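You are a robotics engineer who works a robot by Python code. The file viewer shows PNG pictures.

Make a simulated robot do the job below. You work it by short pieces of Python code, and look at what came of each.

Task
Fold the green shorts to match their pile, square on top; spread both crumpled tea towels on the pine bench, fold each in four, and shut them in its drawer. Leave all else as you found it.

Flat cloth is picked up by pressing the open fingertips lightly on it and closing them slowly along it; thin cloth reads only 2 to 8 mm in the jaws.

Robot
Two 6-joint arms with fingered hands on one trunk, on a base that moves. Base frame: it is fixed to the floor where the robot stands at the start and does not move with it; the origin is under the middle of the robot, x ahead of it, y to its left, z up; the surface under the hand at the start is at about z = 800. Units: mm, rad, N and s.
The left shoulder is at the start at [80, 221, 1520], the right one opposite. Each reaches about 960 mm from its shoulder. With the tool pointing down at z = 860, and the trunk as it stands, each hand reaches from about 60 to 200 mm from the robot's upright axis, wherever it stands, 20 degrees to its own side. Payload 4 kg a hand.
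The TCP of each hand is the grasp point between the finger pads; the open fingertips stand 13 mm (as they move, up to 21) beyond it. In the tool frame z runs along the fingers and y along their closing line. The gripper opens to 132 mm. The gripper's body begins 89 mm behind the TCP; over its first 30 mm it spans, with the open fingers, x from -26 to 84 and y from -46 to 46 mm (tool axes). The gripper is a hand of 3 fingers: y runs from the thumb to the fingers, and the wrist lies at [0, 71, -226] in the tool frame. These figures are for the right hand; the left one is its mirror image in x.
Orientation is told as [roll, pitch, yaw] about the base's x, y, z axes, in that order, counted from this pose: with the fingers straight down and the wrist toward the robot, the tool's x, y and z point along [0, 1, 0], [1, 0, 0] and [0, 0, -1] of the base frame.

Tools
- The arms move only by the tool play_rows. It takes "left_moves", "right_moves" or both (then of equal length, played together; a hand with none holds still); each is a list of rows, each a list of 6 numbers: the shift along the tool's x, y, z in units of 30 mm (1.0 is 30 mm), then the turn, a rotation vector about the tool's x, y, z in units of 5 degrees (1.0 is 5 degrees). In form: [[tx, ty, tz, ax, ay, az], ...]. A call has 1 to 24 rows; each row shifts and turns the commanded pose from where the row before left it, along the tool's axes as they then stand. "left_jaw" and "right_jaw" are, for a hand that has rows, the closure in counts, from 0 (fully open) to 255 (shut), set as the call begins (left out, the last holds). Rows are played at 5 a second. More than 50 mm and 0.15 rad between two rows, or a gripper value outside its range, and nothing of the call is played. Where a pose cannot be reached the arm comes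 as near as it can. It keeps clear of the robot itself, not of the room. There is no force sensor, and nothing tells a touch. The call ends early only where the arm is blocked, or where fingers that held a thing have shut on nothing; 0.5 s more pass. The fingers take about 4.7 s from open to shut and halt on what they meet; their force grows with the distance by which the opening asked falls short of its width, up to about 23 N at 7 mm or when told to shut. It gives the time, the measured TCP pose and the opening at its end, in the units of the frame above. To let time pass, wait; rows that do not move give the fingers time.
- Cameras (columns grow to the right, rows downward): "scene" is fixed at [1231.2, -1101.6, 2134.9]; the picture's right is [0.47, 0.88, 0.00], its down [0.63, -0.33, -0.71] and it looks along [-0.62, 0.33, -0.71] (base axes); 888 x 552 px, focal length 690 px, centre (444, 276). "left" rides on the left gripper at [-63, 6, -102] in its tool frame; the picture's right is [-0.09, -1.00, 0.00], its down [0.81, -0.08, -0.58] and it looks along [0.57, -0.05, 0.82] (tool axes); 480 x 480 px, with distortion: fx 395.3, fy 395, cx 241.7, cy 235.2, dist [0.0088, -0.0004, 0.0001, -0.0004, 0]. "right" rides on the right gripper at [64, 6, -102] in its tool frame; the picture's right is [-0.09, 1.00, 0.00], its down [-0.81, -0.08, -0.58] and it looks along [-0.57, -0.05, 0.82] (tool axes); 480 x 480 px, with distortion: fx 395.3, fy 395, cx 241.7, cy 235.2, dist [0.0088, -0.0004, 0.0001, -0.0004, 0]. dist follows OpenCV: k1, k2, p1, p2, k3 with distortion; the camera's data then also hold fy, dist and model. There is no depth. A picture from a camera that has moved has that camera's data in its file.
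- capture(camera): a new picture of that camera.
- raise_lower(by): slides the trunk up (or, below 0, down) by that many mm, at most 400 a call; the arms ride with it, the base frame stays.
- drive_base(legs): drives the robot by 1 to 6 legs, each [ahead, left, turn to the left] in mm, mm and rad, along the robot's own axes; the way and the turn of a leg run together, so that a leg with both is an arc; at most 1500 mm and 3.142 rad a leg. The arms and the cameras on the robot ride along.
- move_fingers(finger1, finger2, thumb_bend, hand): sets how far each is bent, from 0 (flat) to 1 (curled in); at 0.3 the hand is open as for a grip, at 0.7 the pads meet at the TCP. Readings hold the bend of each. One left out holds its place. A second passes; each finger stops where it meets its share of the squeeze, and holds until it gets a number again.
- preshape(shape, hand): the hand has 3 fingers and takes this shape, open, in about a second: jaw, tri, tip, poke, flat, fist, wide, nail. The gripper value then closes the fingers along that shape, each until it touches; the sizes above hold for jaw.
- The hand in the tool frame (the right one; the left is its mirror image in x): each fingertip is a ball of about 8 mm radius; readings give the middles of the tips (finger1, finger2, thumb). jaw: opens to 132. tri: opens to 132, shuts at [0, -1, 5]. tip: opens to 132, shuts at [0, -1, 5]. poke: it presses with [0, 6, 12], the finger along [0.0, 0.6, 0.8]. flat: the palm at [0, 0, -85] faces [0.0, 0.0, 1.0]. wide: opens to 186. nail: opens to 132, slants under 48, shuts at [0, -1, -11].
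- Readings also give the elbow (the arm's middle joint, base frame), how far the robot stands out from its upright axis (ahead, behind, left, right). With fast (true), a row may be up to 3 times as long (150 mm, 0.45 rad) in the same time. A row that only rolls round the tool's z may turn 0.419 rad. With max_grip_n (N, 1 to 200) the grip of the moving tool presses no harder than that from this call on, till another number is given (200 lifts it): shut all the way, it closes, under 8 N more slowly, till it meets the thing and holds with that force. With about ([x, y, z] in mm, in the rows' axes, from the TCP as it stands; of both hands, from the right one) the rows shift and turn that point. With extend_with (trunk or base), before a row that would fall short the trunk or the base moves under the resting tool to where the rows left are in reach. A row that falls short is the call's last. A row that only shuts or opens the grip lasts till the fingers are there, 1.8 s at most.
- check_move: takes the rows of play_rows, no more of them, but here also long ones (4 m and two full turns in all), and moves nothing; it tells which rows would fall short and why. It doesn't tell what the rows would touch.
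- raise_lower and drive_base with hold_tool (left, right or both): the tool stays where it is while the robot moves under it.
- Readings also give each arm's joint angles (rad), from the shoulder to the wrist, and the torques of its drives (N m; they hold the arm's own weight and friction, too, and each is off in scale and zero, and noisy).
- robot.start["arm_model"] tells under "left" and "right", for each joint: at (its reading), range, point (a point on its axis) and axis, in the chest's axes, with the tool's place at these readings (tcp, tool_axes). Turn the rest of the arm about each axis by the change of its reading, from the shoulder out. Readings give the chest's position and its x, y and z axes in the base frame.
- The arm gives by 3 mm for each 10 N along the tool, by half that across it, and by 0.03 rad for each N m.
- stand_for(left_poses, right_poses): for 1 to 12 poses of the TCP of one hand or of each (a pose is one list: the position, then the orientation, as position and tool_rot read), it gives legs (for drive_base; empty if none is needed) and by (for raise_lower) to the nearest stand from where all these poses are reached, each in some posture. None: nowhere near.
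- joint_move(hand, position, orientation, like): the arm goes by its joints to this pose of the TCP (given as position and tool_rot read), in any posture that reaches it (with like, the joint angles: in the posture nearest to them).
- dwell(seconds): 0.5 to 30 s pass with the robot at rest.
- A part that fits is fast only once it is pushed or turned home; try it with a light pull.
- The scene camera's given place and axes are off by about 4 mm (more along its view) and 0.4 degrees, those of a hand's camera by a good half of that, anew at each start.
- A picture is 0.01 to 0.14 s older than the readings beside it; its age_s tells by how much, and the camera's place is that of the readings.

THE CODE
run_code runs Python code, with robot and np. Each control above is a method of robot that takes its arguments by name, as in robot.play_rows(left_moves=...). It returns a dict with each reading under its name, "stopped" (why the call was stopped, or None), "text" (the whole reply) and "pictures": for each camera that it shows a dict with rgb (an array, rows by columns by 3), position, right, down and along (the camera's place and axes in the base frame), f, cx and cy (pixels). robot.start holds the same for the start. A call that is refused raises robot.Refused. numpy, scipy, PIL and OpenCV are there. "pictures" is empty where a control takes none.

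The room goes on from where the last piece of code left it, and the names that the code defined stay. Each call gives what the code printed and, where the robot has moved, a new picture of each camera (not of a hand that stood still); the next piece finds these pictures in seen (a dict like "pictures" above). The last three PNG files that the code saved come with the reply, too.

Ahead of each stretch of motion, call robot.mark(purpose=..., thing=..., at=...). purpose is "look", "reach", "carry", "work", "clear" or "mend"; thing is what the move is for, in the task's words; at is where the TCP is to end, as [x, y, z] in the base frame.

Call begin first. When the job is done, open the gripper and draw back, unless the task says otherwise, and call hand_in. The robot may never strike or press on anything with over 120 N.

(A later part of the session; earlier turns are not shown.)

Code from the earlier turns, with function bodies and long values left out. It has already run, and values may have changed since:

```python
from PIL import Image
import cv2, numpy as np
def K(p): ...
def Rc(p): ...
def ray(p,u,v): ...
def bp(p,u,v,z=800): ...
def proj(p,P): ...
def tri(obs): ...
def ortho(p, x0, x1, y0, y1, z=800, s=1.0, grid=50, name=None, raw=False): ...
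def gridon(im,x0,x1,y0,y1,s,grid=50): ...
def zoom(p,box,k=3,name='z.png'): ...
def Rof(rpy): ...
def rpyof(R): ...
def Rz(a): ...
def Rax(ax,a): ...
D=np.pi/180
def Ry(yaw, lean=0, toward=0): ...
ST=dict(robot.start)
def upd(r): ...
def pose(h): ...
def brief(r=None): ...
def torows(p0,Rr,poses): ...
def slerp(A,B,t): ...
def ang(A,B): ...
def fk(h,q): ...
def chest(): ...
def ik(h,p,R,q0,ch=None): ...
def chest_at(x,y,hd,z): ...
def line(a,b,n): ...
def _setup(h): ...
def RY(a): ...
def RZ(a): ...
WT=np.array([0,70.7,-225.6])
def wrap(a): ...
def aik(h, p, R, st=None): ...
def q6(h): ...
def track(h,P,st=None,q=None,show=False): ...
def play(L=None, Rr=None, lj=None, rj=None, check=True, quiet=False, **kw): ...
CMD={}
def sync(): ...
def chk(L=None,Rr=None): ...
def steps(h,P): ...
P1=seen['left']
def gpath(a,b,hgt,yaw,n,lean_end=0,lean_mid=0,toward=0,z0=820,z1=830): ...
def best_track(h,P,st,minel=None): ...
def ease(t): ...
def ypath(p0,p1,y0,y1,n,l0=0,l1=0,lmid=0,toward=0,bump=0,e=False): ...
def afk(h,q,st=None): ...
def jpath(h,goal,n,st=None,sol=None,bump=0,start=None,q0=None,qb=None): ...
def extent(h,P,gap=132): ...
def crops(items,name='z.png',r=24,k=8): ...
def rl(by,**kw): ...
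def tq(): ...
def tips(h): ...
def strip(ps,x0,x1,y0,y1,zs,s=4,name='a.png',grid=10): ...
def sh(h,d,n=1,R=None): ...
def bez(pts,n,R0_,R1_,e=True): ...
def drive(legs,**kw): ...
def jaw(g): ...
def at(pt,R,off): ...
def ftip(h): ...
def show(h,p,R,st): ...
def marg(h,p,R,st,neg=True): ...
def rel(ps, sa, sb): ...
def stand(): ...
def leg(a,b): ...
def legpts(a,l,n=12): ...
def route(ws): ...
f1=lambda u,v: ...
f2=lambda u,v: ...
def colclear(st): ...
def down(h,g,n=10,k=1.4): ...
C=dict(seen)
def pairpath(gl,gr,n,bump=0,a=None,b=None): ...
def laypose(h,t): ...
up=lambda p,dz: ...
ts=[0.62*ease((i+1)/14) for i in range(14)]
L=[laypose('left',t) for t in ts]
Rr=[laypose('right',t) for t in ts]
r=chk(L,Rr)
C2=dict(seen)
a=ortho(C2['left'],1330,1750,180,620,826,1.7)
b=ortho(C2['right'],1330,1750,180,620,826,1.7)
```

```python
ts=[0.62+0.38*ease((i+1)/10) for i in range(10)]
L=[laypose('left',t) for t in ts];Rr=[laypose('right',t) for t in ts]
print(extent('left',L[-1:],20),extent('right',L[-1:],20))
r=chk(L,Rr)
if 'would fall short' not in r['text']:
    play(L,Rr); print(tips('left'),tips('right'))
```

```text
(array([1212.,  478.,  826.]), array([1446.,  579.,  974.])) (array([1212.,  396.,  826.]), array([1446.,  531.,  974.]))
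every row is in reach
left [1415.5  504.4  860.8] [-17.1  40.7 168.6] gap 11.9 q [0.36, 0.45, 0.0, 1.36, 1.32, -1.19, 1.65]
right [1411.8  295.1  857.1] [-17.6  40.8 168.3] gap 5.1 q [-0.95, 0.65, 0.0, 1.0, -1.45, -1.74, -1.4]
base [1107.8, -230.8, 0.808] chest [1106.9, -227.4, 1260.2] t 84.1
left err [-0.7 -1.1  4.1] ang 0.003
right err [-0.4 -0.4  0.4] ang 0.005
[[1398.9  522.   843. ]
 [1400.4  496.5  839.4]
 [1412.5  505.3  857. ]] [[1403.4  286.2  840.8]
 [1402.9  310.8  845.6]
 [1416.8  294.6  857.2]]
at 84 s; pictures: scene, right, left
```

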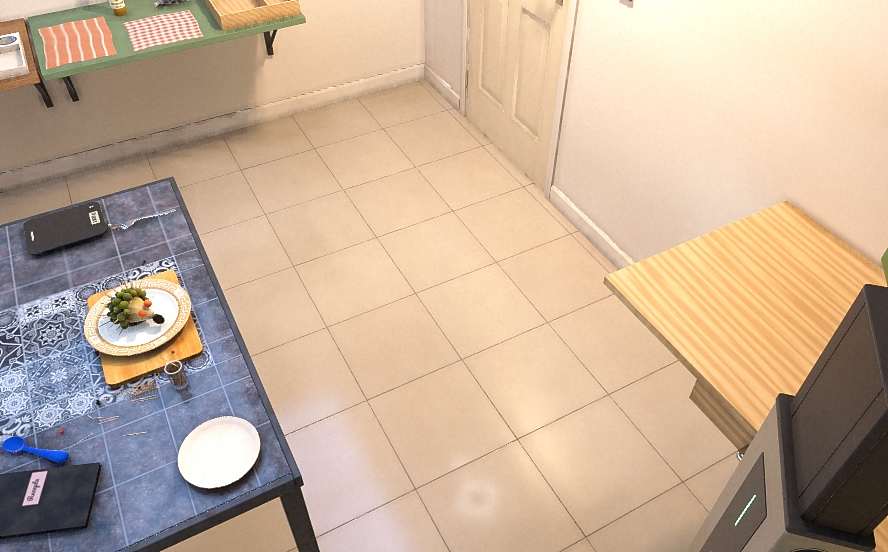

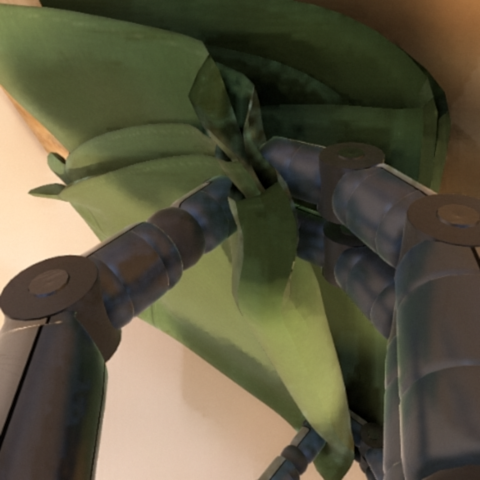

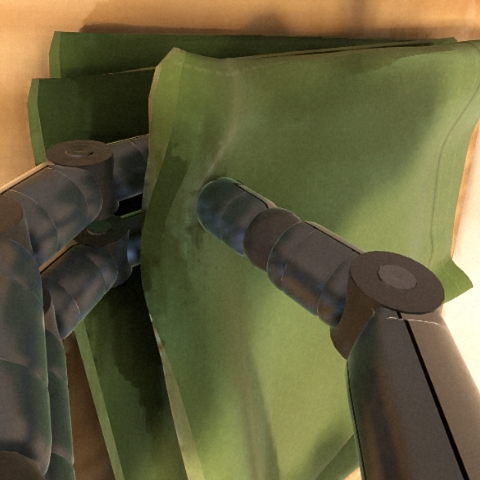

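```python
C3=dict(seen)
a=ortho(C3['left'],1330,1750,180,620,828,1.7); b=ortho(C3['right'],1330,1750,180,620,828,1.7)
Image.fromarray(np.hstack([a,b])).save('a.png')
print('apex seam',tri([(C3['left'],176,47),(C3['right'],340,478)]))
print('waist outer',tri([(C3['left'],472,287),(C3['right'],28,190)]))
print('pile top corner',tri([(C3['left'],33,79),(C['left'],327,85)]) if False else '',[bp(C3['left'],33,79,z) for z in(820,825,830)],[bp(C3['left'],54,32,z) for z in(805,810,815)])
print([bp(C3['left'],479,42,z) for z in(825,835)])
```

```text
apex seam (array([1397.8,  551. ,  860. ]), [6.413490991318869, 2.141874658871197])
waist outer (array([1653.6,  365. ,  862.4]), [0.3982767488785745, 0.4049151432504666])
pile top corner  [array([1378.4,  545.2,  820. ]), array([1377. ,  545.4,  825. ]), array([1375.5,  545.6,  830. ])] [array([1392.2,  557.3,  805. ]), array([1390.5,  557.1,  810. ]), array([1388.7,  556.8,  815. ])]
[array([1680. ,  543.1,  825. ]), array([1652. ,  543.7,  835. ])]
at 84 s; pictures: a.png
```

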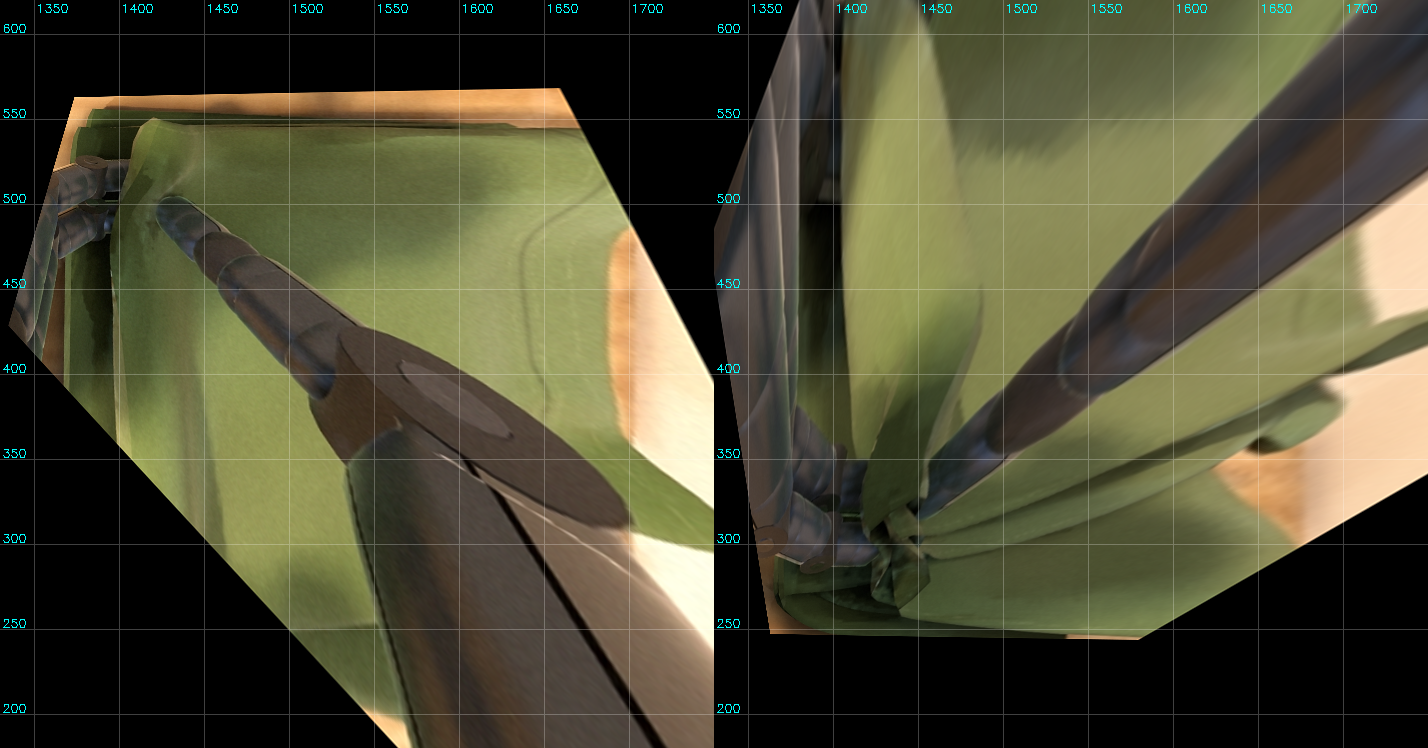

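```python
robot.mark(purpose='carry',thing='green shorts',at=(CMD['right'][0]+[-12,0,3]).tolist())
play(sh('left',[-12,0,6],3),sh('right',[-12,0,3],3),quiet=True)
n=11;PP={}
for h,fy0 in(('left',26),('right',17)):
    R=CMD[h][1]; f0=CMD[h][0]+R@np.array([0,fy0,5]); P=[]
    for i in range(1,n+1):
        t=i/n; fy=fy0+(37-fy0)*min(1,t*1.4)
        P.append(at(f0+np.array([-48*max(0,(t-0.2)/0.8)**1.5,-4*t,2*t]),R,[0,fy,5]))
    PP[h]=P
r=chk(PP['left'],PP['right']); print(extent('left',PP['left'][-1:],60))
if 'would fall short' not in r['text']:
    robot.mark(purpose='clear',thing='green shorts',at=PP['right'][-1][0].tolist())
    play(PP['left'],PP['right'],lj=jaw(58),rj=jaw(58)); print(tips('left'),tips('right'))
```

```text
every row is in reach
(array([1160.,  473.,  828.]), array([1407.,  574.,  989.]))
left [1363.9  499.2  871.7] [-17.   40.6 168.7] gap 58.1 q [0.45, 0.39, 0.0, 1.48, 1.33, -1.29, 1.7]
right [1366.3  288.4  874.6] [-17.6  40.7 168.2] gap 58.9 q [-1.03, 0.66, 0.0, 1.03, -1.46, -1.82, -1.43]
base [1107.8, -230.8, 0.808] chest [1106.6, -226.3, 1260.1] t 88.1
left err [-0.5 -0.7 -0.2] ang 0.003
right err [-0.8 -0.1 -0.2] ang 0.005
[[1339.6  517.8  846.5]
 [1340.2  493.7  840.8]
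 [1394.7  493.9  893.6]] [[1343.6  283.6  842.7]
 [1342.3  305.9  849.5]
 [1398.   282.9  897.2]]
at 88 s; pictures: scene, right, left
```

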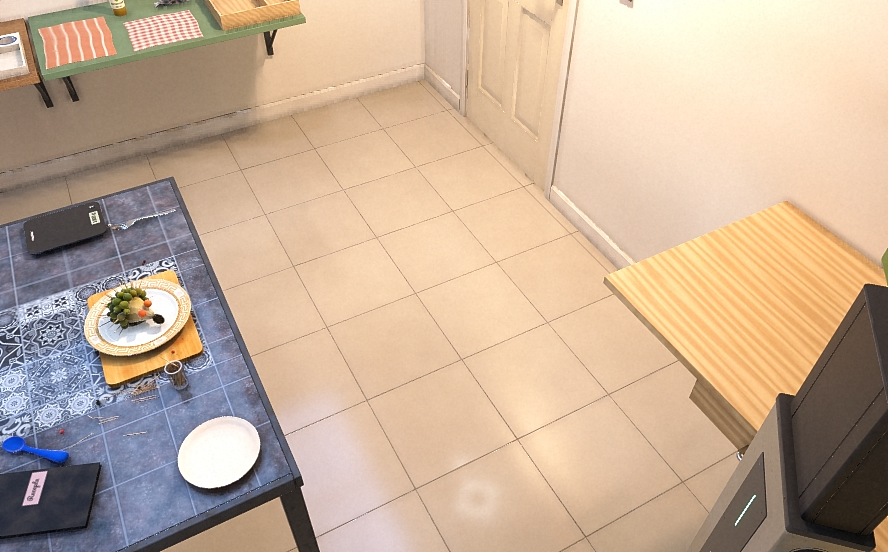

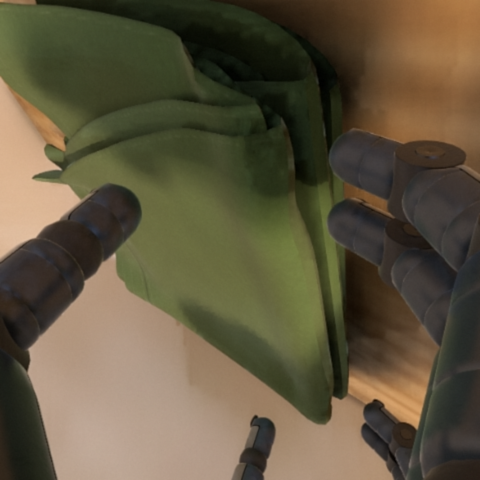

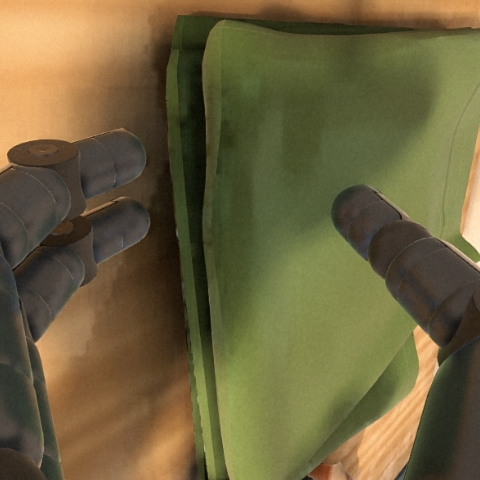

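```python
robot.mark(purpose='clear',thing='green shorts',at=(CMD['right'][0]+[0,0,190]).tolist())
rl(190); brief()
```

```text
left [1363.   499.6 1060.7] [-17.   40.6 168.8] gap 58.1 q [0.45, 0.38, 0.0, 1.48, 1.33, -1.29, 1.7]
right [1366.1  288.6 1064.4] [-17.5  40.7 168.3] gap 58.9 q [-1.03, 0.66, 0.0, 1.04, -1.46, -1.82, -1.44]
base [1107.8, -230.8, 0.808] chest [1106.5, -225.7, 1449.6] t 91.0
at 91 s; pictures: scene, right, left
```

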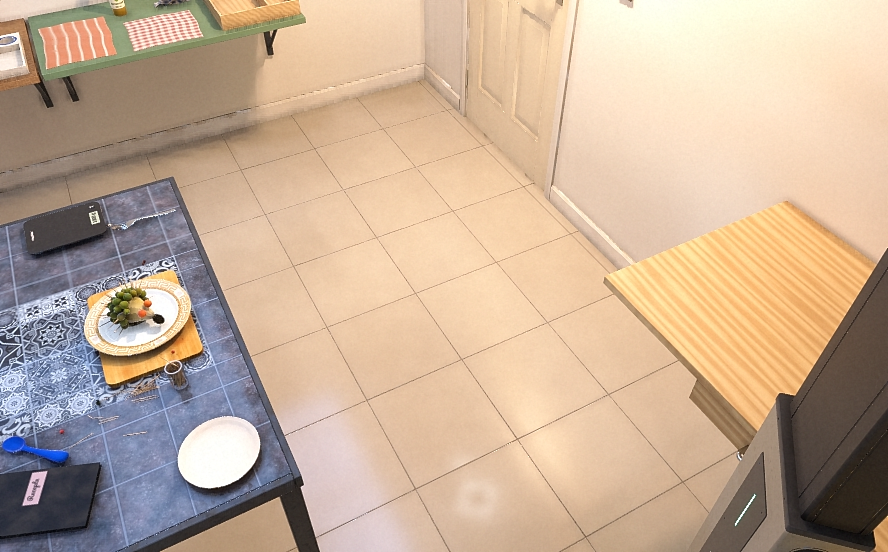

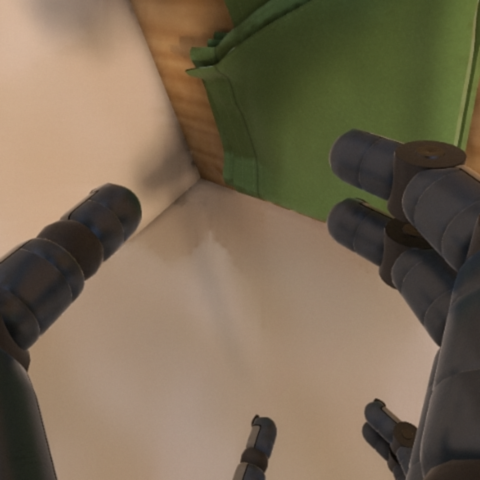

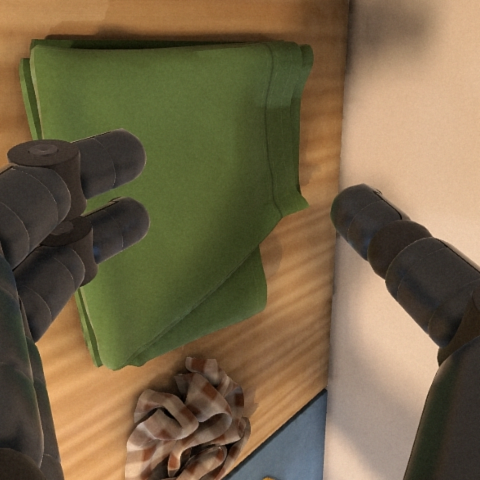

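```python
C4=dict(seen)
a=ortho(C4['left'],1330,1750,180,620,838,1.7); b=ortho(C4['right'],1330,1750,180,620,838,1.7)
Image.fromarray(np.hstack([a,b])).save('a.png')
```

```text
at 91 s; pictures: a.png
```

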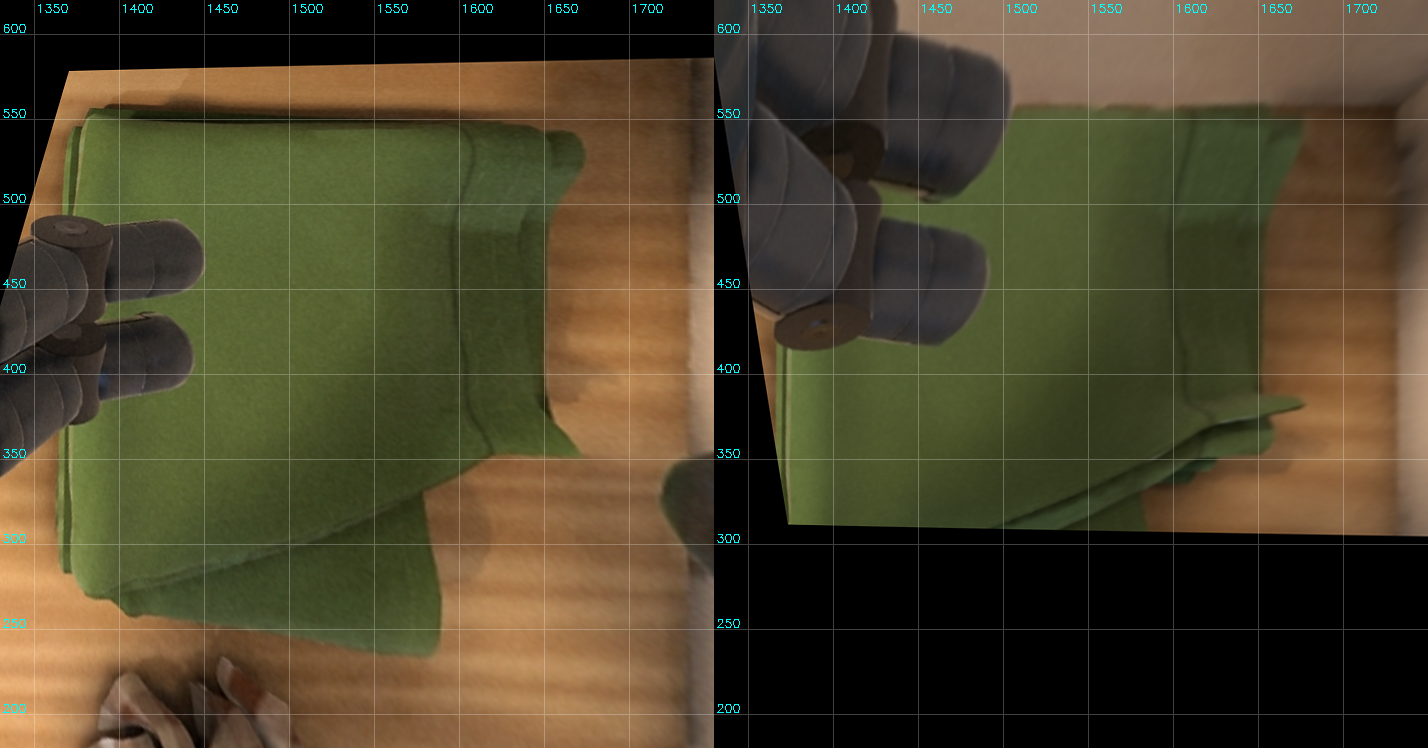

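```python
gl=(np.array([1125,515,1030.]),Ry(180,14,90)); gr=(np.array([1130,290,1000.]),Ry(180,0,0))
L=bez([CMD['left'][0],gl[0]],12,CMD['left'][1],gl[1]); Rr=bez([CMD['right'][0],gr[0]],12,CMD['right'][1],gr[1])
print(track('left',L),track('right',Rr),extent('left',L,58)); r=chk(L,Rr)
if 'would fall short' not in r['text']:
    robot.mark(purpose='reach',thing='striped tea towel',at=gl[0].tolist())
    play(L,Rr)
```

```text
(np.float64(0.2868667544850618), np.float64(0.06401346188220591), array([ 0.6,  0.4,  1.7,  0.7, -1.7,  1.8])) (np.float64(0.09456403473090846), np.float64(0.07326032857212539), array([-1.2,  0.9,  0.7, -0.7, -1.8, -1.3])) (array([1040.,  460., 1011.]), array([1396.,  576., 1249.]))
left hand would fall short: row 12 (row 12: the arm would meet the other arm; short by 11.0 mm and 0.052 rad; another posture of the arm reaches the last pose; with extend_with the robot looks for a place from which the rows are in reach)
right hand would fall short: row 8, 9, 10, 11 (row 8: the arm would meet the other arm; short by 21.0 mm and 0.052 rad; no clear posture reaches the last pose from here; it does with the base -141.0 mm ahead and 141.0 to the left; with extend_with the robot looks for a place from which the rows are in reach)
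at 91 s; pictures: scene
```

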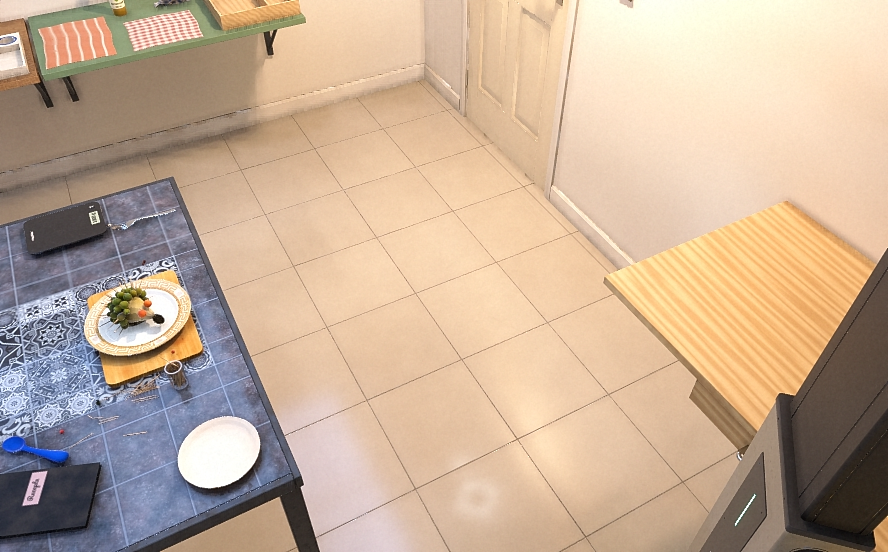

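```python
ST1=(1010,-145,90,1450); st=stand()
gl=rel(((940,360,1030),Ry(-20,8,90)),ST1,st); gr=rel(((1300,360,1030),Ry(200,8,90)),ST1,st)
print(show('left',*gl,st),show('right',*gr,st))
def jsol(h,g,st=None):
    so=aik(h,*g,st); c=[i for i,o in enumerate(so) if o[0][4]<0 and o[1]>0]; return c[0] if c else None
L=jpath('left',gl,22,sol=jsol('left',gl),qb=[0.0,0,0,0,0.25,0]); Rr=jpath('right',gr,22,sol=jsol('right',gr))
for h,P in(('left',L),('right',Rr)): print(h,steps(h,P),track(h,P),extent(h,P,58))
r=chk(L,Rr); legs=route([ST1[:3]])
```

```text
[([-0.5, 0.2, 1.9, -0.9, -2.0, -1.8], -0.0), ([-0.5, 0.2, 1.9, 2.3, 2.0, 1.4], -0.0)] [([0.0, 0.1, 2.1, -0.7, -1.7, -2.1], 0.27), ([0.0, 0.1, 2.1, 2.5, 1.7, 1.0], 0.27)]
left goal out of reach [np.float64(-0.0), np.float64(-0.0)]
left (np.float64(40.08381339648738), np.float64(0.146642387740386)) (np.float64(-0.00047491088635087664), np.float64(0.1835952670072521), array([-0.5,  0.2,  1.9,  2.3,  2. ,  1.4])) (array([1175.,   99., 1012.]), array([1462.,  588., 1297.]))
right (np.float64(26.570166043762555), np.float64(0.04871544121209077)) (np.float64(0.1965700081502808), np.float64(0.05734360884254186), array([ 0. ,  0.1,  2.1, -0.7, -1.7, -2.1])) (array([1184., -164.,  986.]), array([1736.,  310., 1250.]))
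every row is in reach
[ 42.8 121.4   0.8] clear 56 ymin -218
at 91 s; pictures: scene
```

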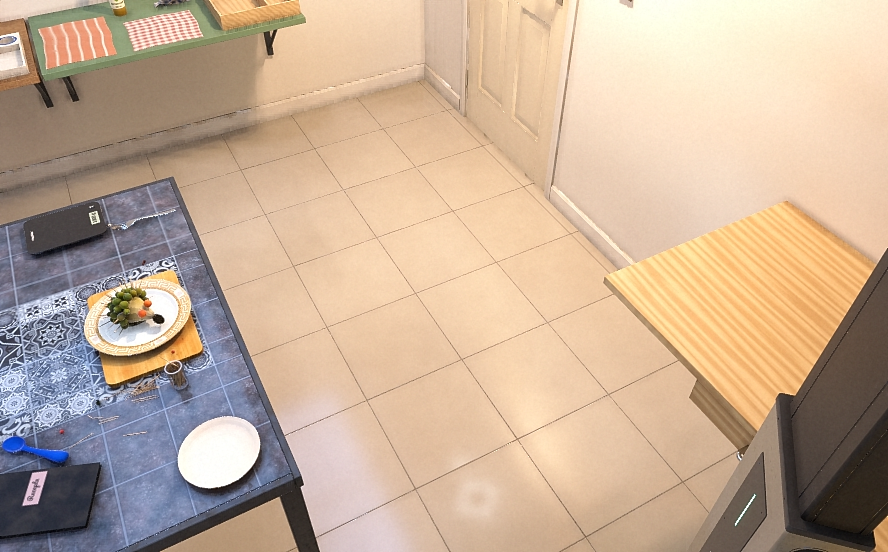

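```python
gl=rel(((940,370,1010),Ry(-45,5,90)),ST1,st); gr=rel(((1300,370,1010),Ry(215,5,90)),ST1,st)
print(show('left',*gl,st),show('right',*gr,st))
L=jpath('left',gl,24,sol=jsol('left',gl),qb=[-0.15,0,0,0,0.2,0]); Rr=jpath('right',gr,24,sol=jsol('right',gr),qb=[0.1,0,0,0,0,0])
for h,P in(('left',L),('right',Rr)): print(h,steps(h,P),track(h,P),extent(h,P,58))
r=chk(L,Rr)
if 'would fall short' not in r['text'] and extent('left',L,58)[1][1]<590 and track('left',L)[0]>0.05 and extent('right',Rr,58)[1][0]<1755:
    robot.mark(purpose='reach',thing='striped tea towel',at=[940,370,1010])
    play(L,Rr,fast=steps('left',L)[1]>0.148)
    drive(route([ST1[:3]]))
```

```text
[([-0.5, 0.2, 1.9, -0.7, -1.7, -2.1], 0.27), ([-0.5, 0.2, 1.9, 2.4, 1.7, 1.0], 0.27)] [([0.0, 0.1, 2.1, -0.5, -1.6, -2.3], 0.42), ([0.0, 0.1, 2.1, 2.6, 1.6, 0.8], 0.26)]
left (np.float64(34.039765652198945), np.float64(0.2598445336917779)) (np.float64(0.2674376551388018), np.float64(0.18457834899466702), array([-0.5,  0.2,  1.9, -0.7, -1.7, -2.1])) (array([1183.,  103.,  990.]), array([1618.,  563., 1230.]))
right (np.float64(29.010749671900598), np.float64(0.0505241762017138)) (np.float64(0.20083700606757526), np.float64(0.05516855432358414), array([ 0. ,  0.1,  2.1, -0.5, -1.6, -2.3])) (array([1191., -155.,  972.]), array([1753.,  310., 1231.]))
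every row is in reach
left [1409.6  191.5 1009.2] [  3.5   3.4 -88.4] gap 58.1 q [-0.5, 0.17, 0.0, 1.94, -0.72, -1.74, -2.1]
right [1669.8  -56.  1009.6] [ -4.2   2.9 171.2] gap 58.9 q [0.02, 0.07, 0.0, 2.07, -0.55, -1.59, -2.34]
base [1107.8, -230.8, 0.808] chest [1108.6, -228.5, 1449.6] t 97.1
left err [-0.1 -1.2 -0.4] ang 0.004
right err [-0.1  0.1  0. ] ang 0.002
[ 44.6 124.5   0.8] clear 55 ymin -221
left [ 945.2  370.6 1009.3] [  3.5   3.4 -45.4] gap 58.1 q [-0.5, 0.17, 0.0, 1.94, -0.72, -1.74, -2.1]
right [1303.8  366.8 1009.5] [  -4.2    2.8 -145.8] gap 58.9 q [0.02, 0.07, 0.0, 2.07, -0.55, -1.59, -2.34]
base [1011.3, -145.5, 1.561] chest [1012.5, -142.0, 1449.6] t 99.7
at 100 s; pictures: scene, right, left
```

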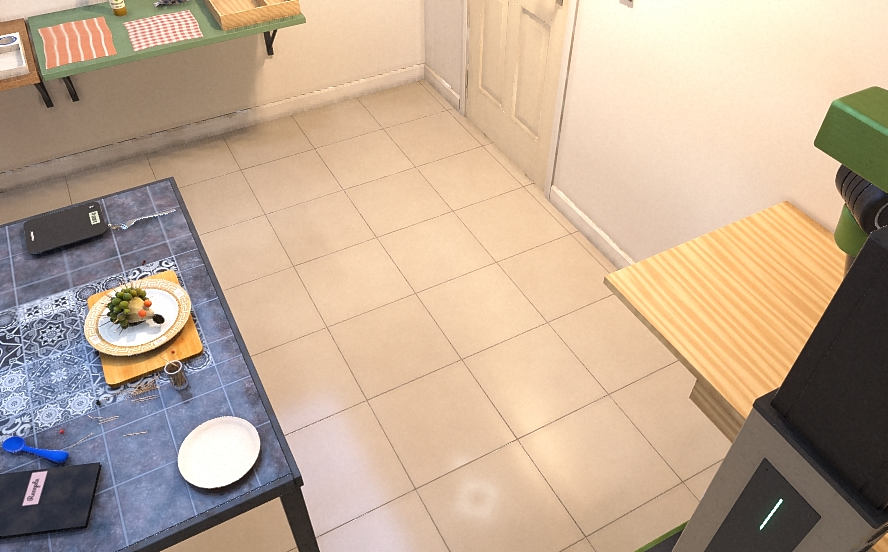

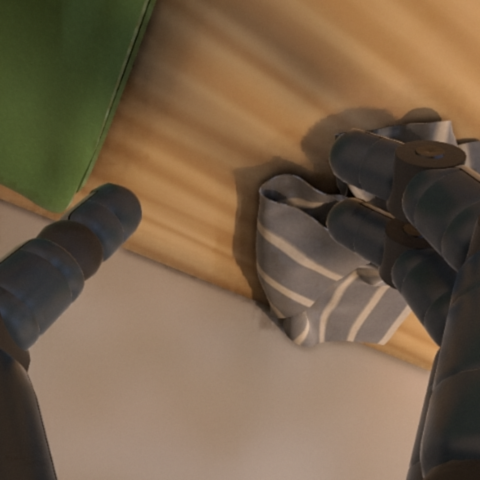

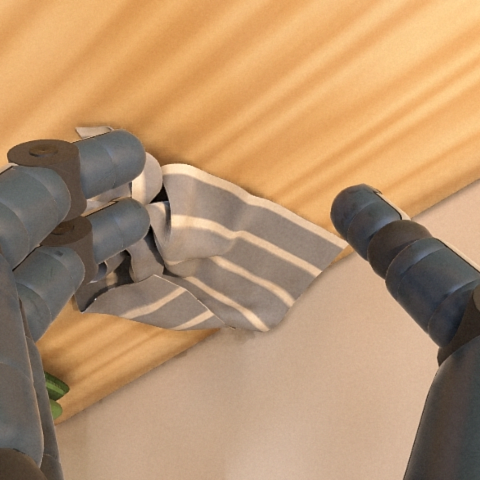

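```python
T1=dict(seen)
def zoomr(p,box,k,name,rot=180):
    im=Image.fromarray(p['rgb']).crop(box); im=im.resize((im.width*k,im.height*k),Image.LANCZOS).rotate(rot,expand=True); im.save(name)
zoomr(T1['left'],(60,110,360,345),4,'a.png'); zoomr(T1['right'],(240,100,480,360),4,'b.png')
a=ortho(T1['left'],930,1300,300,660,805,1.4); b=ortho(T1['right'],930,1300,300,660,805,1.4); c=ortho(P1,930,1300,300,660,805,1.4)
Image.fromarray(np.hstack([a,b,c])).save('c.png')
print(tri([(T1['left'],348,243),(P1,470,145)]))
```

```text
(array([975.4, 593.7, 803.6]), [0.8508125743173337, 0.5751523449772045])
at 100 s; pictures: a.png, b.png, c.png
```

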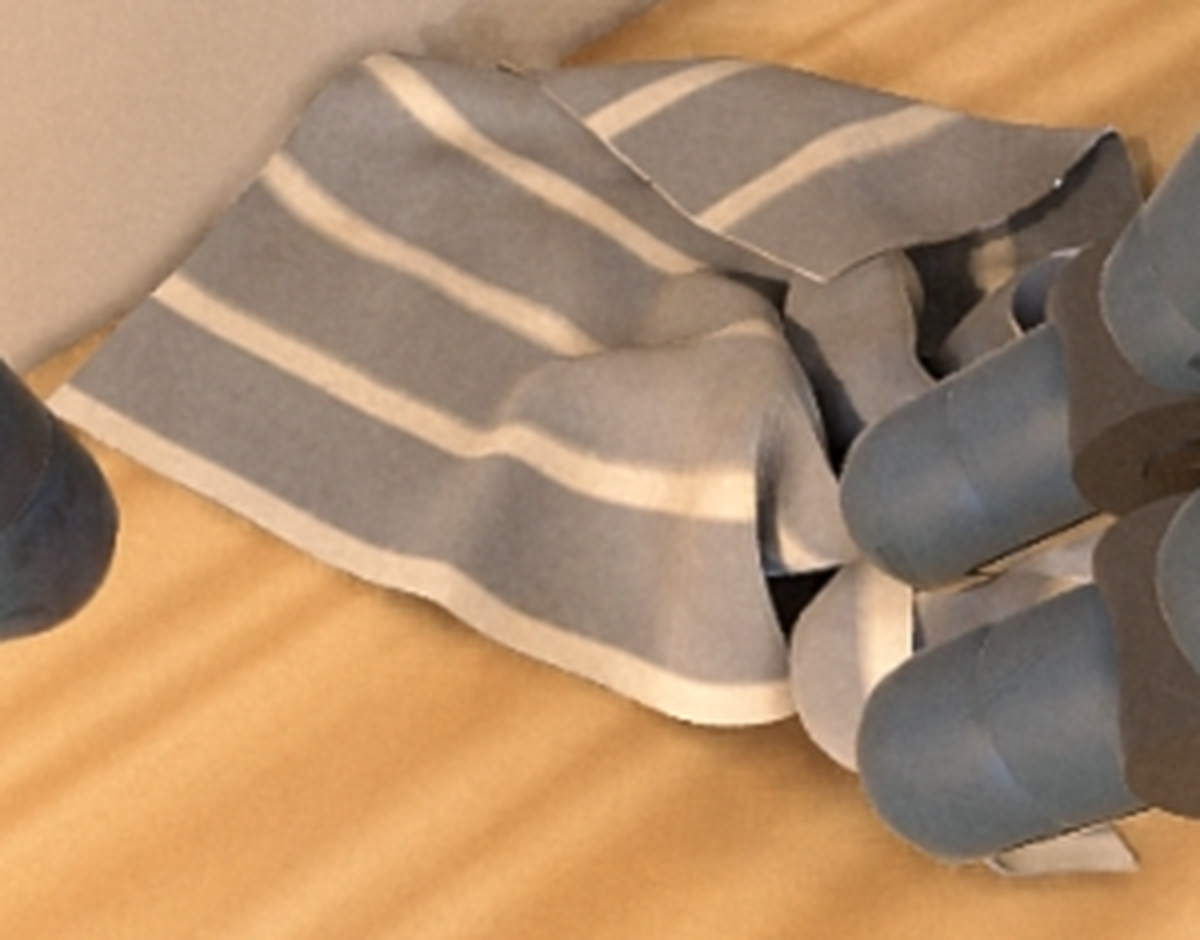

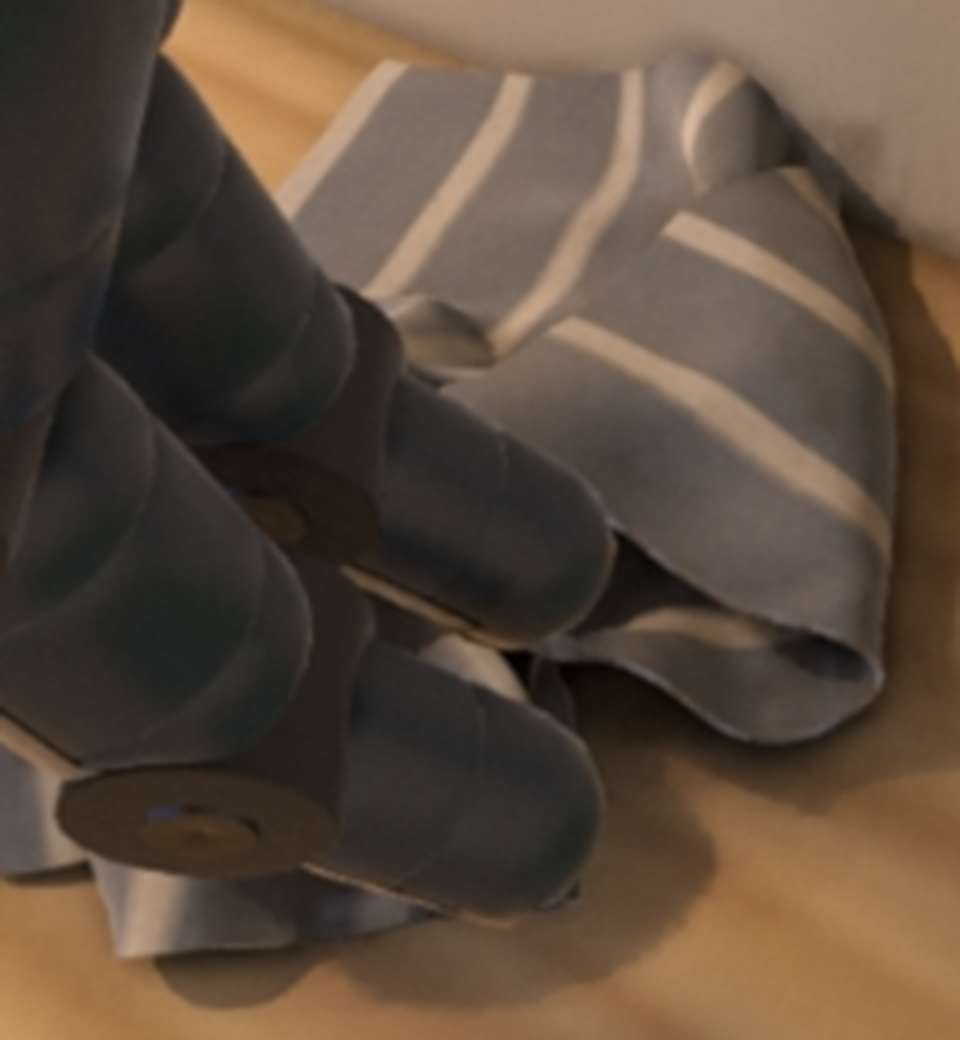

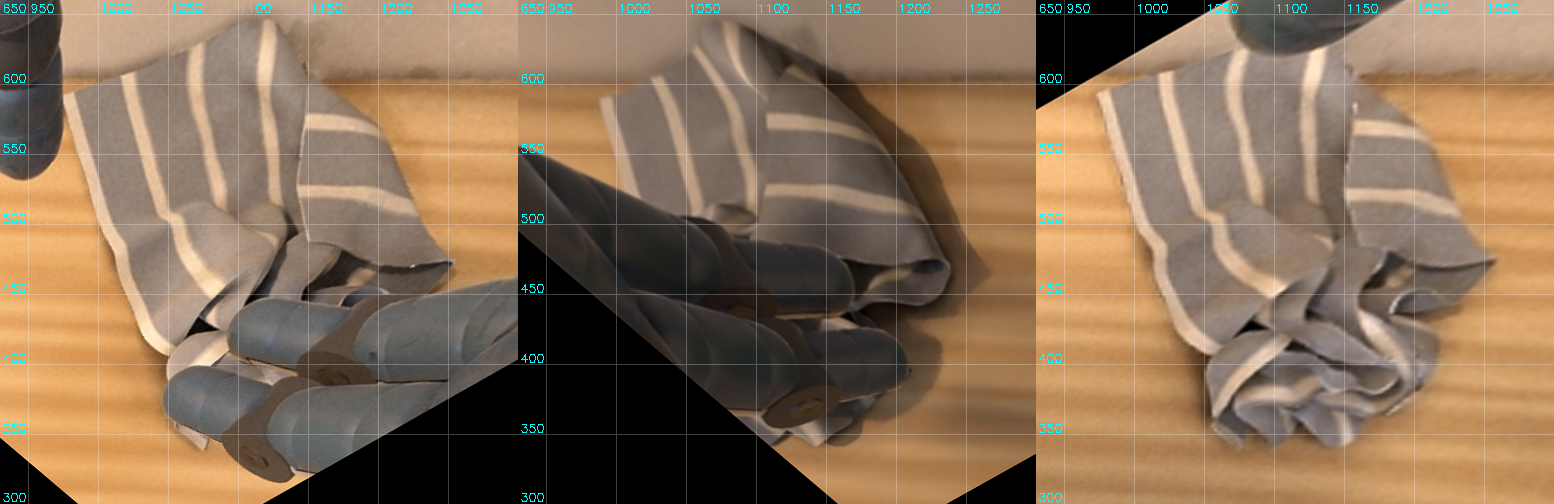

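```python
fl=lambda u,v:(T1['left'],60+(1200-u)/4-.5,110+(940-v)/4-.5); fr=lambda u,v:(T1['right'],240+(960-u)/4-.5,100+(1040-v)/4-.5)
fp=lambda x,y:(P1,*proj(P1,[x,y,805])[0])
print('stripe5 end',tri([fl(592,128),fr(672,222)]))
print('stripe6 end',tri([fl(702,224),fr(560,326)]))
print('corner B',tri([fl(826,280),fp(1151,485)]))
print('flap fold',tri([fl(1112,128),fp(1258,474),fr(882,675)]))
print('stripe3 top',tri([fl(378,58),fr(735,66)]),'stripe2',tri([fl(275,162),fr(632,70)]),'stripe1',tri([fl(165,284),fr(517,76)]),'A',tri([fl(48,403),fr(385,60)]))
print('stripe3 low',tri([fl(690,268),fp(1128,508)]))
print('hump',tri([fl(770,325),fp(1135,487)]))
```

```text
stripe5 end (array([1126.8,  551.6,  830.7]), [0.7245793573957029, 0.7246231299952985])
stripe6 end (array([1124. ,  507.9,  828.1]), [0.7717211115470457, 0.7815921202322822])
corner B (array([1143.9,  482.3,  812.8]), [1.0817833604246887, 0.6606275088112462])
flap fold (array([1240.7,  467.2,  817.1]), [1.0631610874296664, 0.6942027868048101, 1.6087567589310905])
stripe3 top (array([1103.7,  614.9,  831.4]), [0.07937008097791662, 0.05897891192702246]) stripe2 (array([1065.6,  614.8,  816. ]), [0.41592123284039384, 0.36923017524795043]) stripe1 (array([1022.6,  610.3,  800.5]), [0.7961067829067959, 0.6785247611841378]) A (array([977.6, 599.1, 796. ]), [0.7560885053205487, 0.6047645440373206])
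stripe3 low (array([1114.2,  501.6,  821.3]), [2.4753955736904776, 1.5164449156501842])
hump (array([1114.4,  476.2,  824.8]), [0.7339413971753074, 0.41246315663090566])
at 100 s; pictures: none, as the robot has not moved
```

```python
def pinchpose(xy,yaw,gap,lean=0,toward=90,zt=807.0):
    # tips' middles: thumb and the lower finger both at height zt
    u=gap/2+7.5; R=Ry(yaw,lean,toward); T=np.array([[12,u,5],[-12,u,5],[0,-u-1,4.3]])
    for _ in range(4):
        z=(T@R.T)[:,2]; d=min(z[:2])-z[2]; a=d/(2*u)
        R2=R@Rax([1,0,0],a); z2=(T@R2.T)[:,2]
        if abs(min(z2[:2])-z2[2])>abs(d): R2=R@Rax([1,0,0],-a)
        R=R2
    W=T@R.T; c=(W[:2].mean(0)+W[2])/2
    return np.array([xy[0]-c[0],xy[1]-c[1],zt-W[:,2].min()]),R
gA=pinchpose((1000,574),-3,42,19,90)
print(gA[0],rpyof(gA[1])/D,extent('left',[gA],42),gA[0]+gA[1]@WT)
st=stand(); print(show('left',*gA,(st[0],st[1],st[2],1340)))
hv=(gA[0]+np.array([-8,-25,150]),gA[1])
L=bez([CMD['left'][0],hv[0]],10,CMD['left'][1],hv[1]); print(track('left',L),extent('left',L,58))
```

```text
[1000.   572.5  813.4] [19.  -4.5 -4.7] (array([911., 450., 798.]), array([1079.,  592., 1032.])) [1047.5  494.7 1031.5]
[([-0.4, 0.7, 0.8, -0.7, -1.5, -1.1], 0.35), ([-0.4, 0.7, 0.8, 2.5, 1.5, 2.1], 0.35)]
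(np.float64(0.26047452567701734), np.float64(0.10230363235411577), array([-0.4,  0.6,  1.1, -0.7, -1.7, -1.2])) (array([872., 283., 948.]), array([1071.,  567., 1227.]))
at 100 s; pictures: none, as the robot has not moved
```

```python
r=chk(L)
if 'would fall short' not in r['text']:
    robot.mark(purpose='reach',thing='striped tea towel',at=gA[0].tolist())
    play(L,lj=jaw(42),quiet=True); rl(-110); brief(); print(tips('left'))
```

```text
every row is in reach
left [991.7 547.8 854.3] [19.1 -4.6 -5. ] gap 42.9 q [-0.42, 0.59, 0.0, 1.16, -0.69, -1.68, -1.19]
right [1303.2  366.9  900.5] [  -4.2    2.9 -145.8] gap 58.9 q [0.02, 0.07, 0.0, 2.08, -0.55, -1.6, -2.34]
base [1011.2, -145.4, 1.561] chest [1011.5, -140.9, 1339.5] t 104.1
[[1019.1  535.6  847.8]
 [1021.4  558.6  855. ]
 [ 962.3  551.8  848.2]]
at 104 s; pictures: scene, right, left
```

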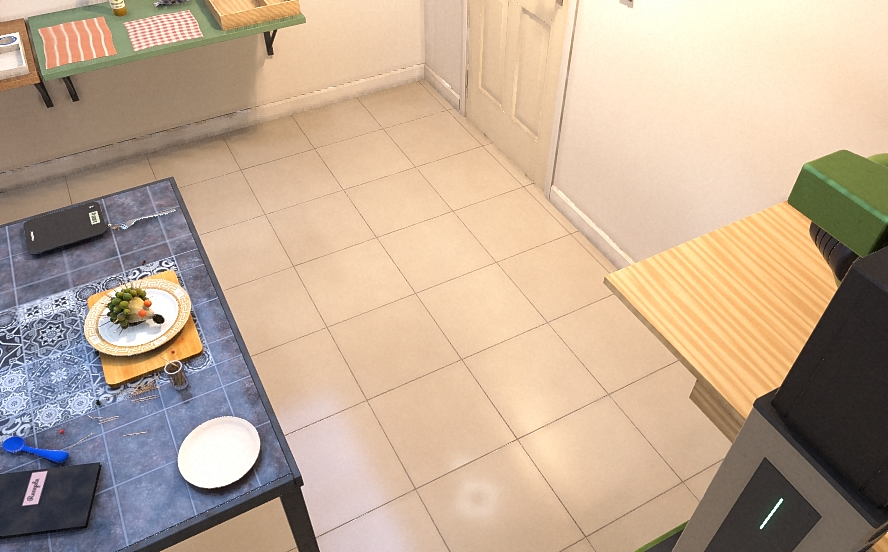

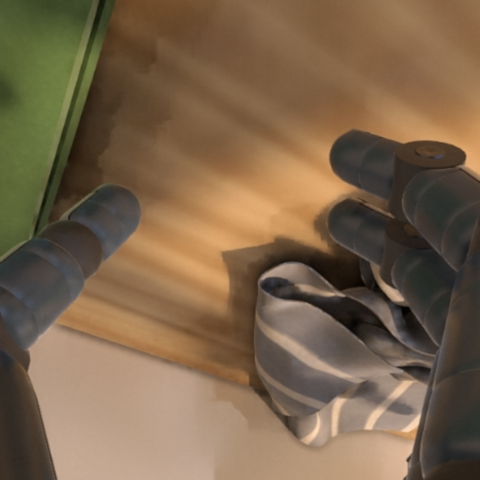

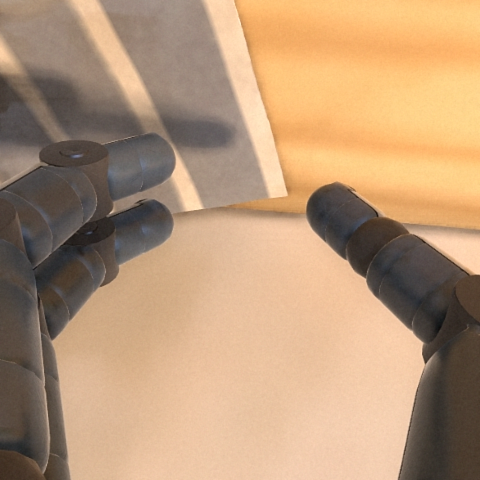

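```python
brief(); T2=dict(seen)
print('corner',bp(T2['left'],287,196,801),'edge',bp(T2['left'],262,100,801),'wall',bp(T2['left'],280,212,800),bp(T2['left'],440,227,800))
print(tri([(T2['left'],287,196),(T1['left'],348,243),(P1,470,145)]))
W=np.array([[12,28.5,5],[-12,28.5,5],[0,-29.5,4.3]])@gA[1].T+gA[0]; print(W)
```

```text
left [991.7 547.8 854.3] [19.1 -4.6 -5. ] gap 42.9 q [-0.42, 0.59, 0.0, 1.16, -0.69, -1.68, -1.19]
right [1303.2  366.9  900.5] [  -4.2    2.9 -145.8] gap 58.9 q [0.02, 0.07, 0.0, 2.08, -0.55, -1.6, -2.34]
base [1011.2, -145.4, 1.561] chest [1011.5, -140.9, 1339.5] t 104.1
corner [975.4 596.6 801. ] edge [989.8 544.6 801. ] wall [977.7 610.2 800. ] [897.9 611.  800. ]
(array([975.5, 593.8, 803.5]), [0.1654258247569356, 0.8839752675569188, 0.5510498277392482])
[[1029.5  583.1  814.8]
 [1028.2  560.4  807. ]
 [ 971.2  576.3  807. ]]
at 104 s; pictures: none, as the robot has not moved
```

```python
L=down('left',gA,5,1.6); r=chk(L)
if 'would fall short' not in r['text']:
    play(L); tq()
    robot.mark(purpose='work',thing='striped tea towel',at=gA[0].tolist())
    play(sh('left',[0,0,-0.5],3),lj=255); print(ST['left_fingertips'])
```

```text
every row is in reach
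left [998.9 572.8 817.8] [19.2 -4.2 -4.9] gap 42.4 q [-0.42, 0.7, 0.0, 0.87, -0.69, -1.53, -1.07]
right [1303.   366.2  900.1] [  -4.2    2.9 -145.8] gap 58.9 q [0.02, 0.07, 0.0, 2.07, -0.55, -1.59, -2.34]
base [1011.2, -145.4, 1.561] chest [1011.4, -142.9, 1339.7] t 105.7
left err [-1.1  0.3  4.4] ang 0.007
tq L [-3.16, 20.1, 1.54, 2.92, 0.35, 0.13, 0.26] R [1.94, 12.43, -0.22, 4.4, -0.67, 0.28, 0.16]
left [999.7 573.9 815.8] [19.2 -4.7 -5. ] gap 0.0 q [-0.42, 0.69, 0.0, 0.87, -0.69, -1.52, -1.07]
right [1302.8  366.9  899.8] [  -4.2    2.9 -145.8] gap 58.9 q [0.02, 0.07, 0.0, 2.07, -0.55, -1.59, -2.34]
base [1011.2, -145.4, 1.561] chest [1011.4, -141.6, 1339.6] t 108.6
left err [-0.3  1.4  2.9] ang 0.006
[[-11.0, 10.0, 2.7], [11.9, 0.4, 5.1], [-0.3, 0.4, 2.0]]
at 109 s; pictures: scene, left
```

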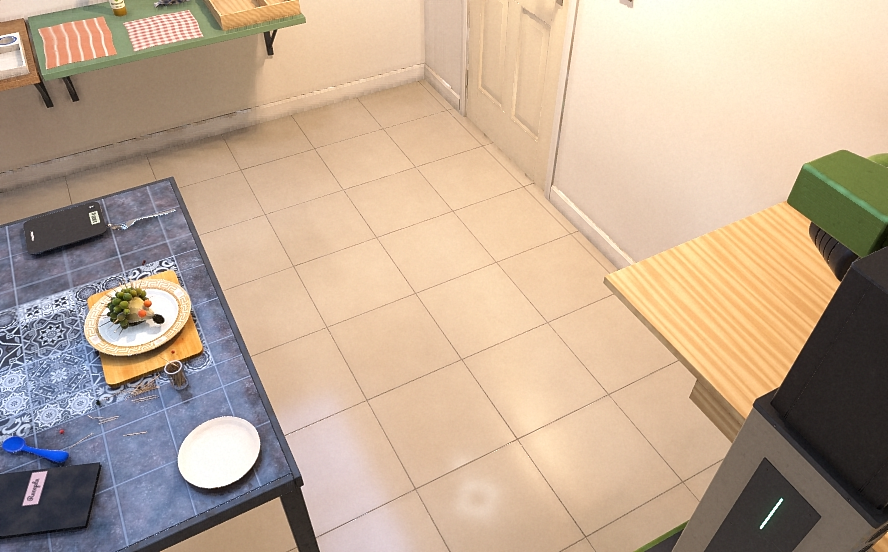

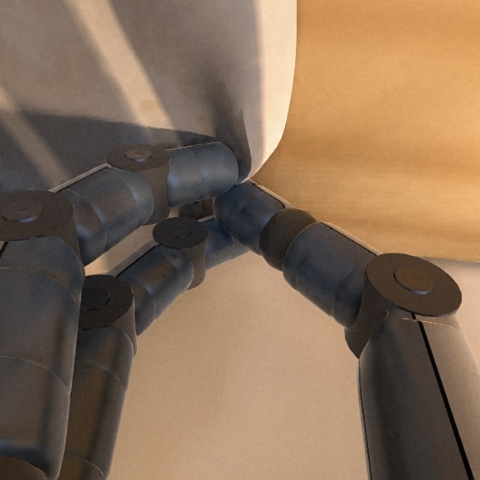

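```python
robot.mark(purpose='carry',thing='striped tea towel',at=(CMD['left'][0]+[-15,-25,50]).tolist())
a=CMD['left']; play(bez([a[0],a[0]+[0,-3,25],a[0]+[-15,-25,50]],5,a[1],a[1])); print(ST['left_fingertips'])
```

```text
left [984.1 547.2 863.5] [19.1 -4.7 -5. ] gap 0.0 q [-0.41, 0.58, 0.0, 1.2, -0.69, -1.69, -1.22]
right [1302.8  367.   899.7] [  -4.2    2.9 -145.8] gap 58.9 q [0.02, 0.07, 0.0, 2.07, -0.55, -1.59, -2.34]
base [1011.2, -145.4, 1.561] chest [1011.4, -141.4, 1339.6] t 110.1
left err [-0.9 -0.3  0.6] ang 0.006
[[-11.7, 10.9, 3.5], [11.5, 1.9, 6.0], [0.1, -0.6, 2.2]]
at 110 s; pictures: scene, left
```

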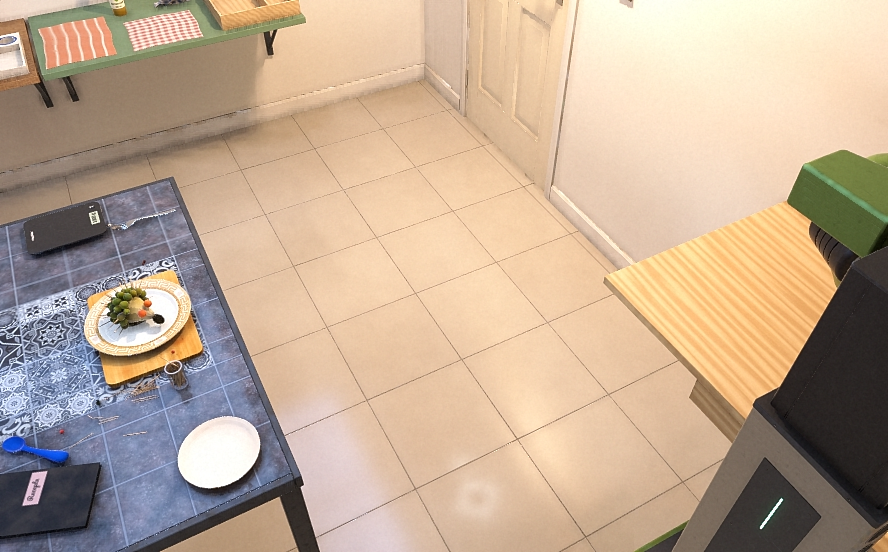

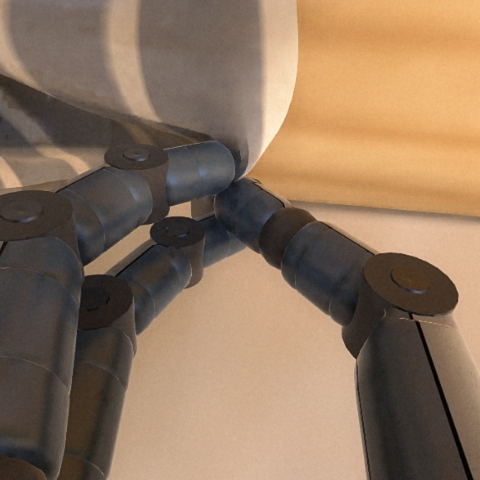

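```python
a=CMD['left'];b=CMD['right']
gl=(np.array([930,370,1130.]),Ry(-25,38,80)); gr=(np.array([1250,300,890.]),Ry(255,55,165))
L=bez([a[0],a[0]+[0,-40,130],gl[0]],18,a[1],gl[1]); Rr=bez([b[0],b[0]+[0,-40,20],gr[0]],18,b[1],gr[1])
print(track('left',L),track('right',Rr),extent('right',Rr,58),extent('left',L,10)); r=chk(L,Rr)
```

```text
(np.float64(0.07077662697763598), np.float64(0.08443807025861805), array([-0.6,  0.3,  2.4, -1. , -1.9, -2. ])) (np.float64(-0.10897290165192919), np.float64(0.09033279078882744), array([ 0.6, -0.2,  2. ,  1. , -1.3, -3.1])) (array([1217.,  182.,  866.]), array([1410.,  409., 1125.])) (array([847., 207., 855.]), array([1064.,  565., 1297.]))
right hand would fall short: row 17, 18 (row 17: joint 6 at its end (1 is at the shoulder); short by 3.0 mm and 0.052 rad; another posture of the arm reaches the last pose; with extend_with the robot looks for a place from which the rows are in reach)
at 110 s; pictures: scene
```

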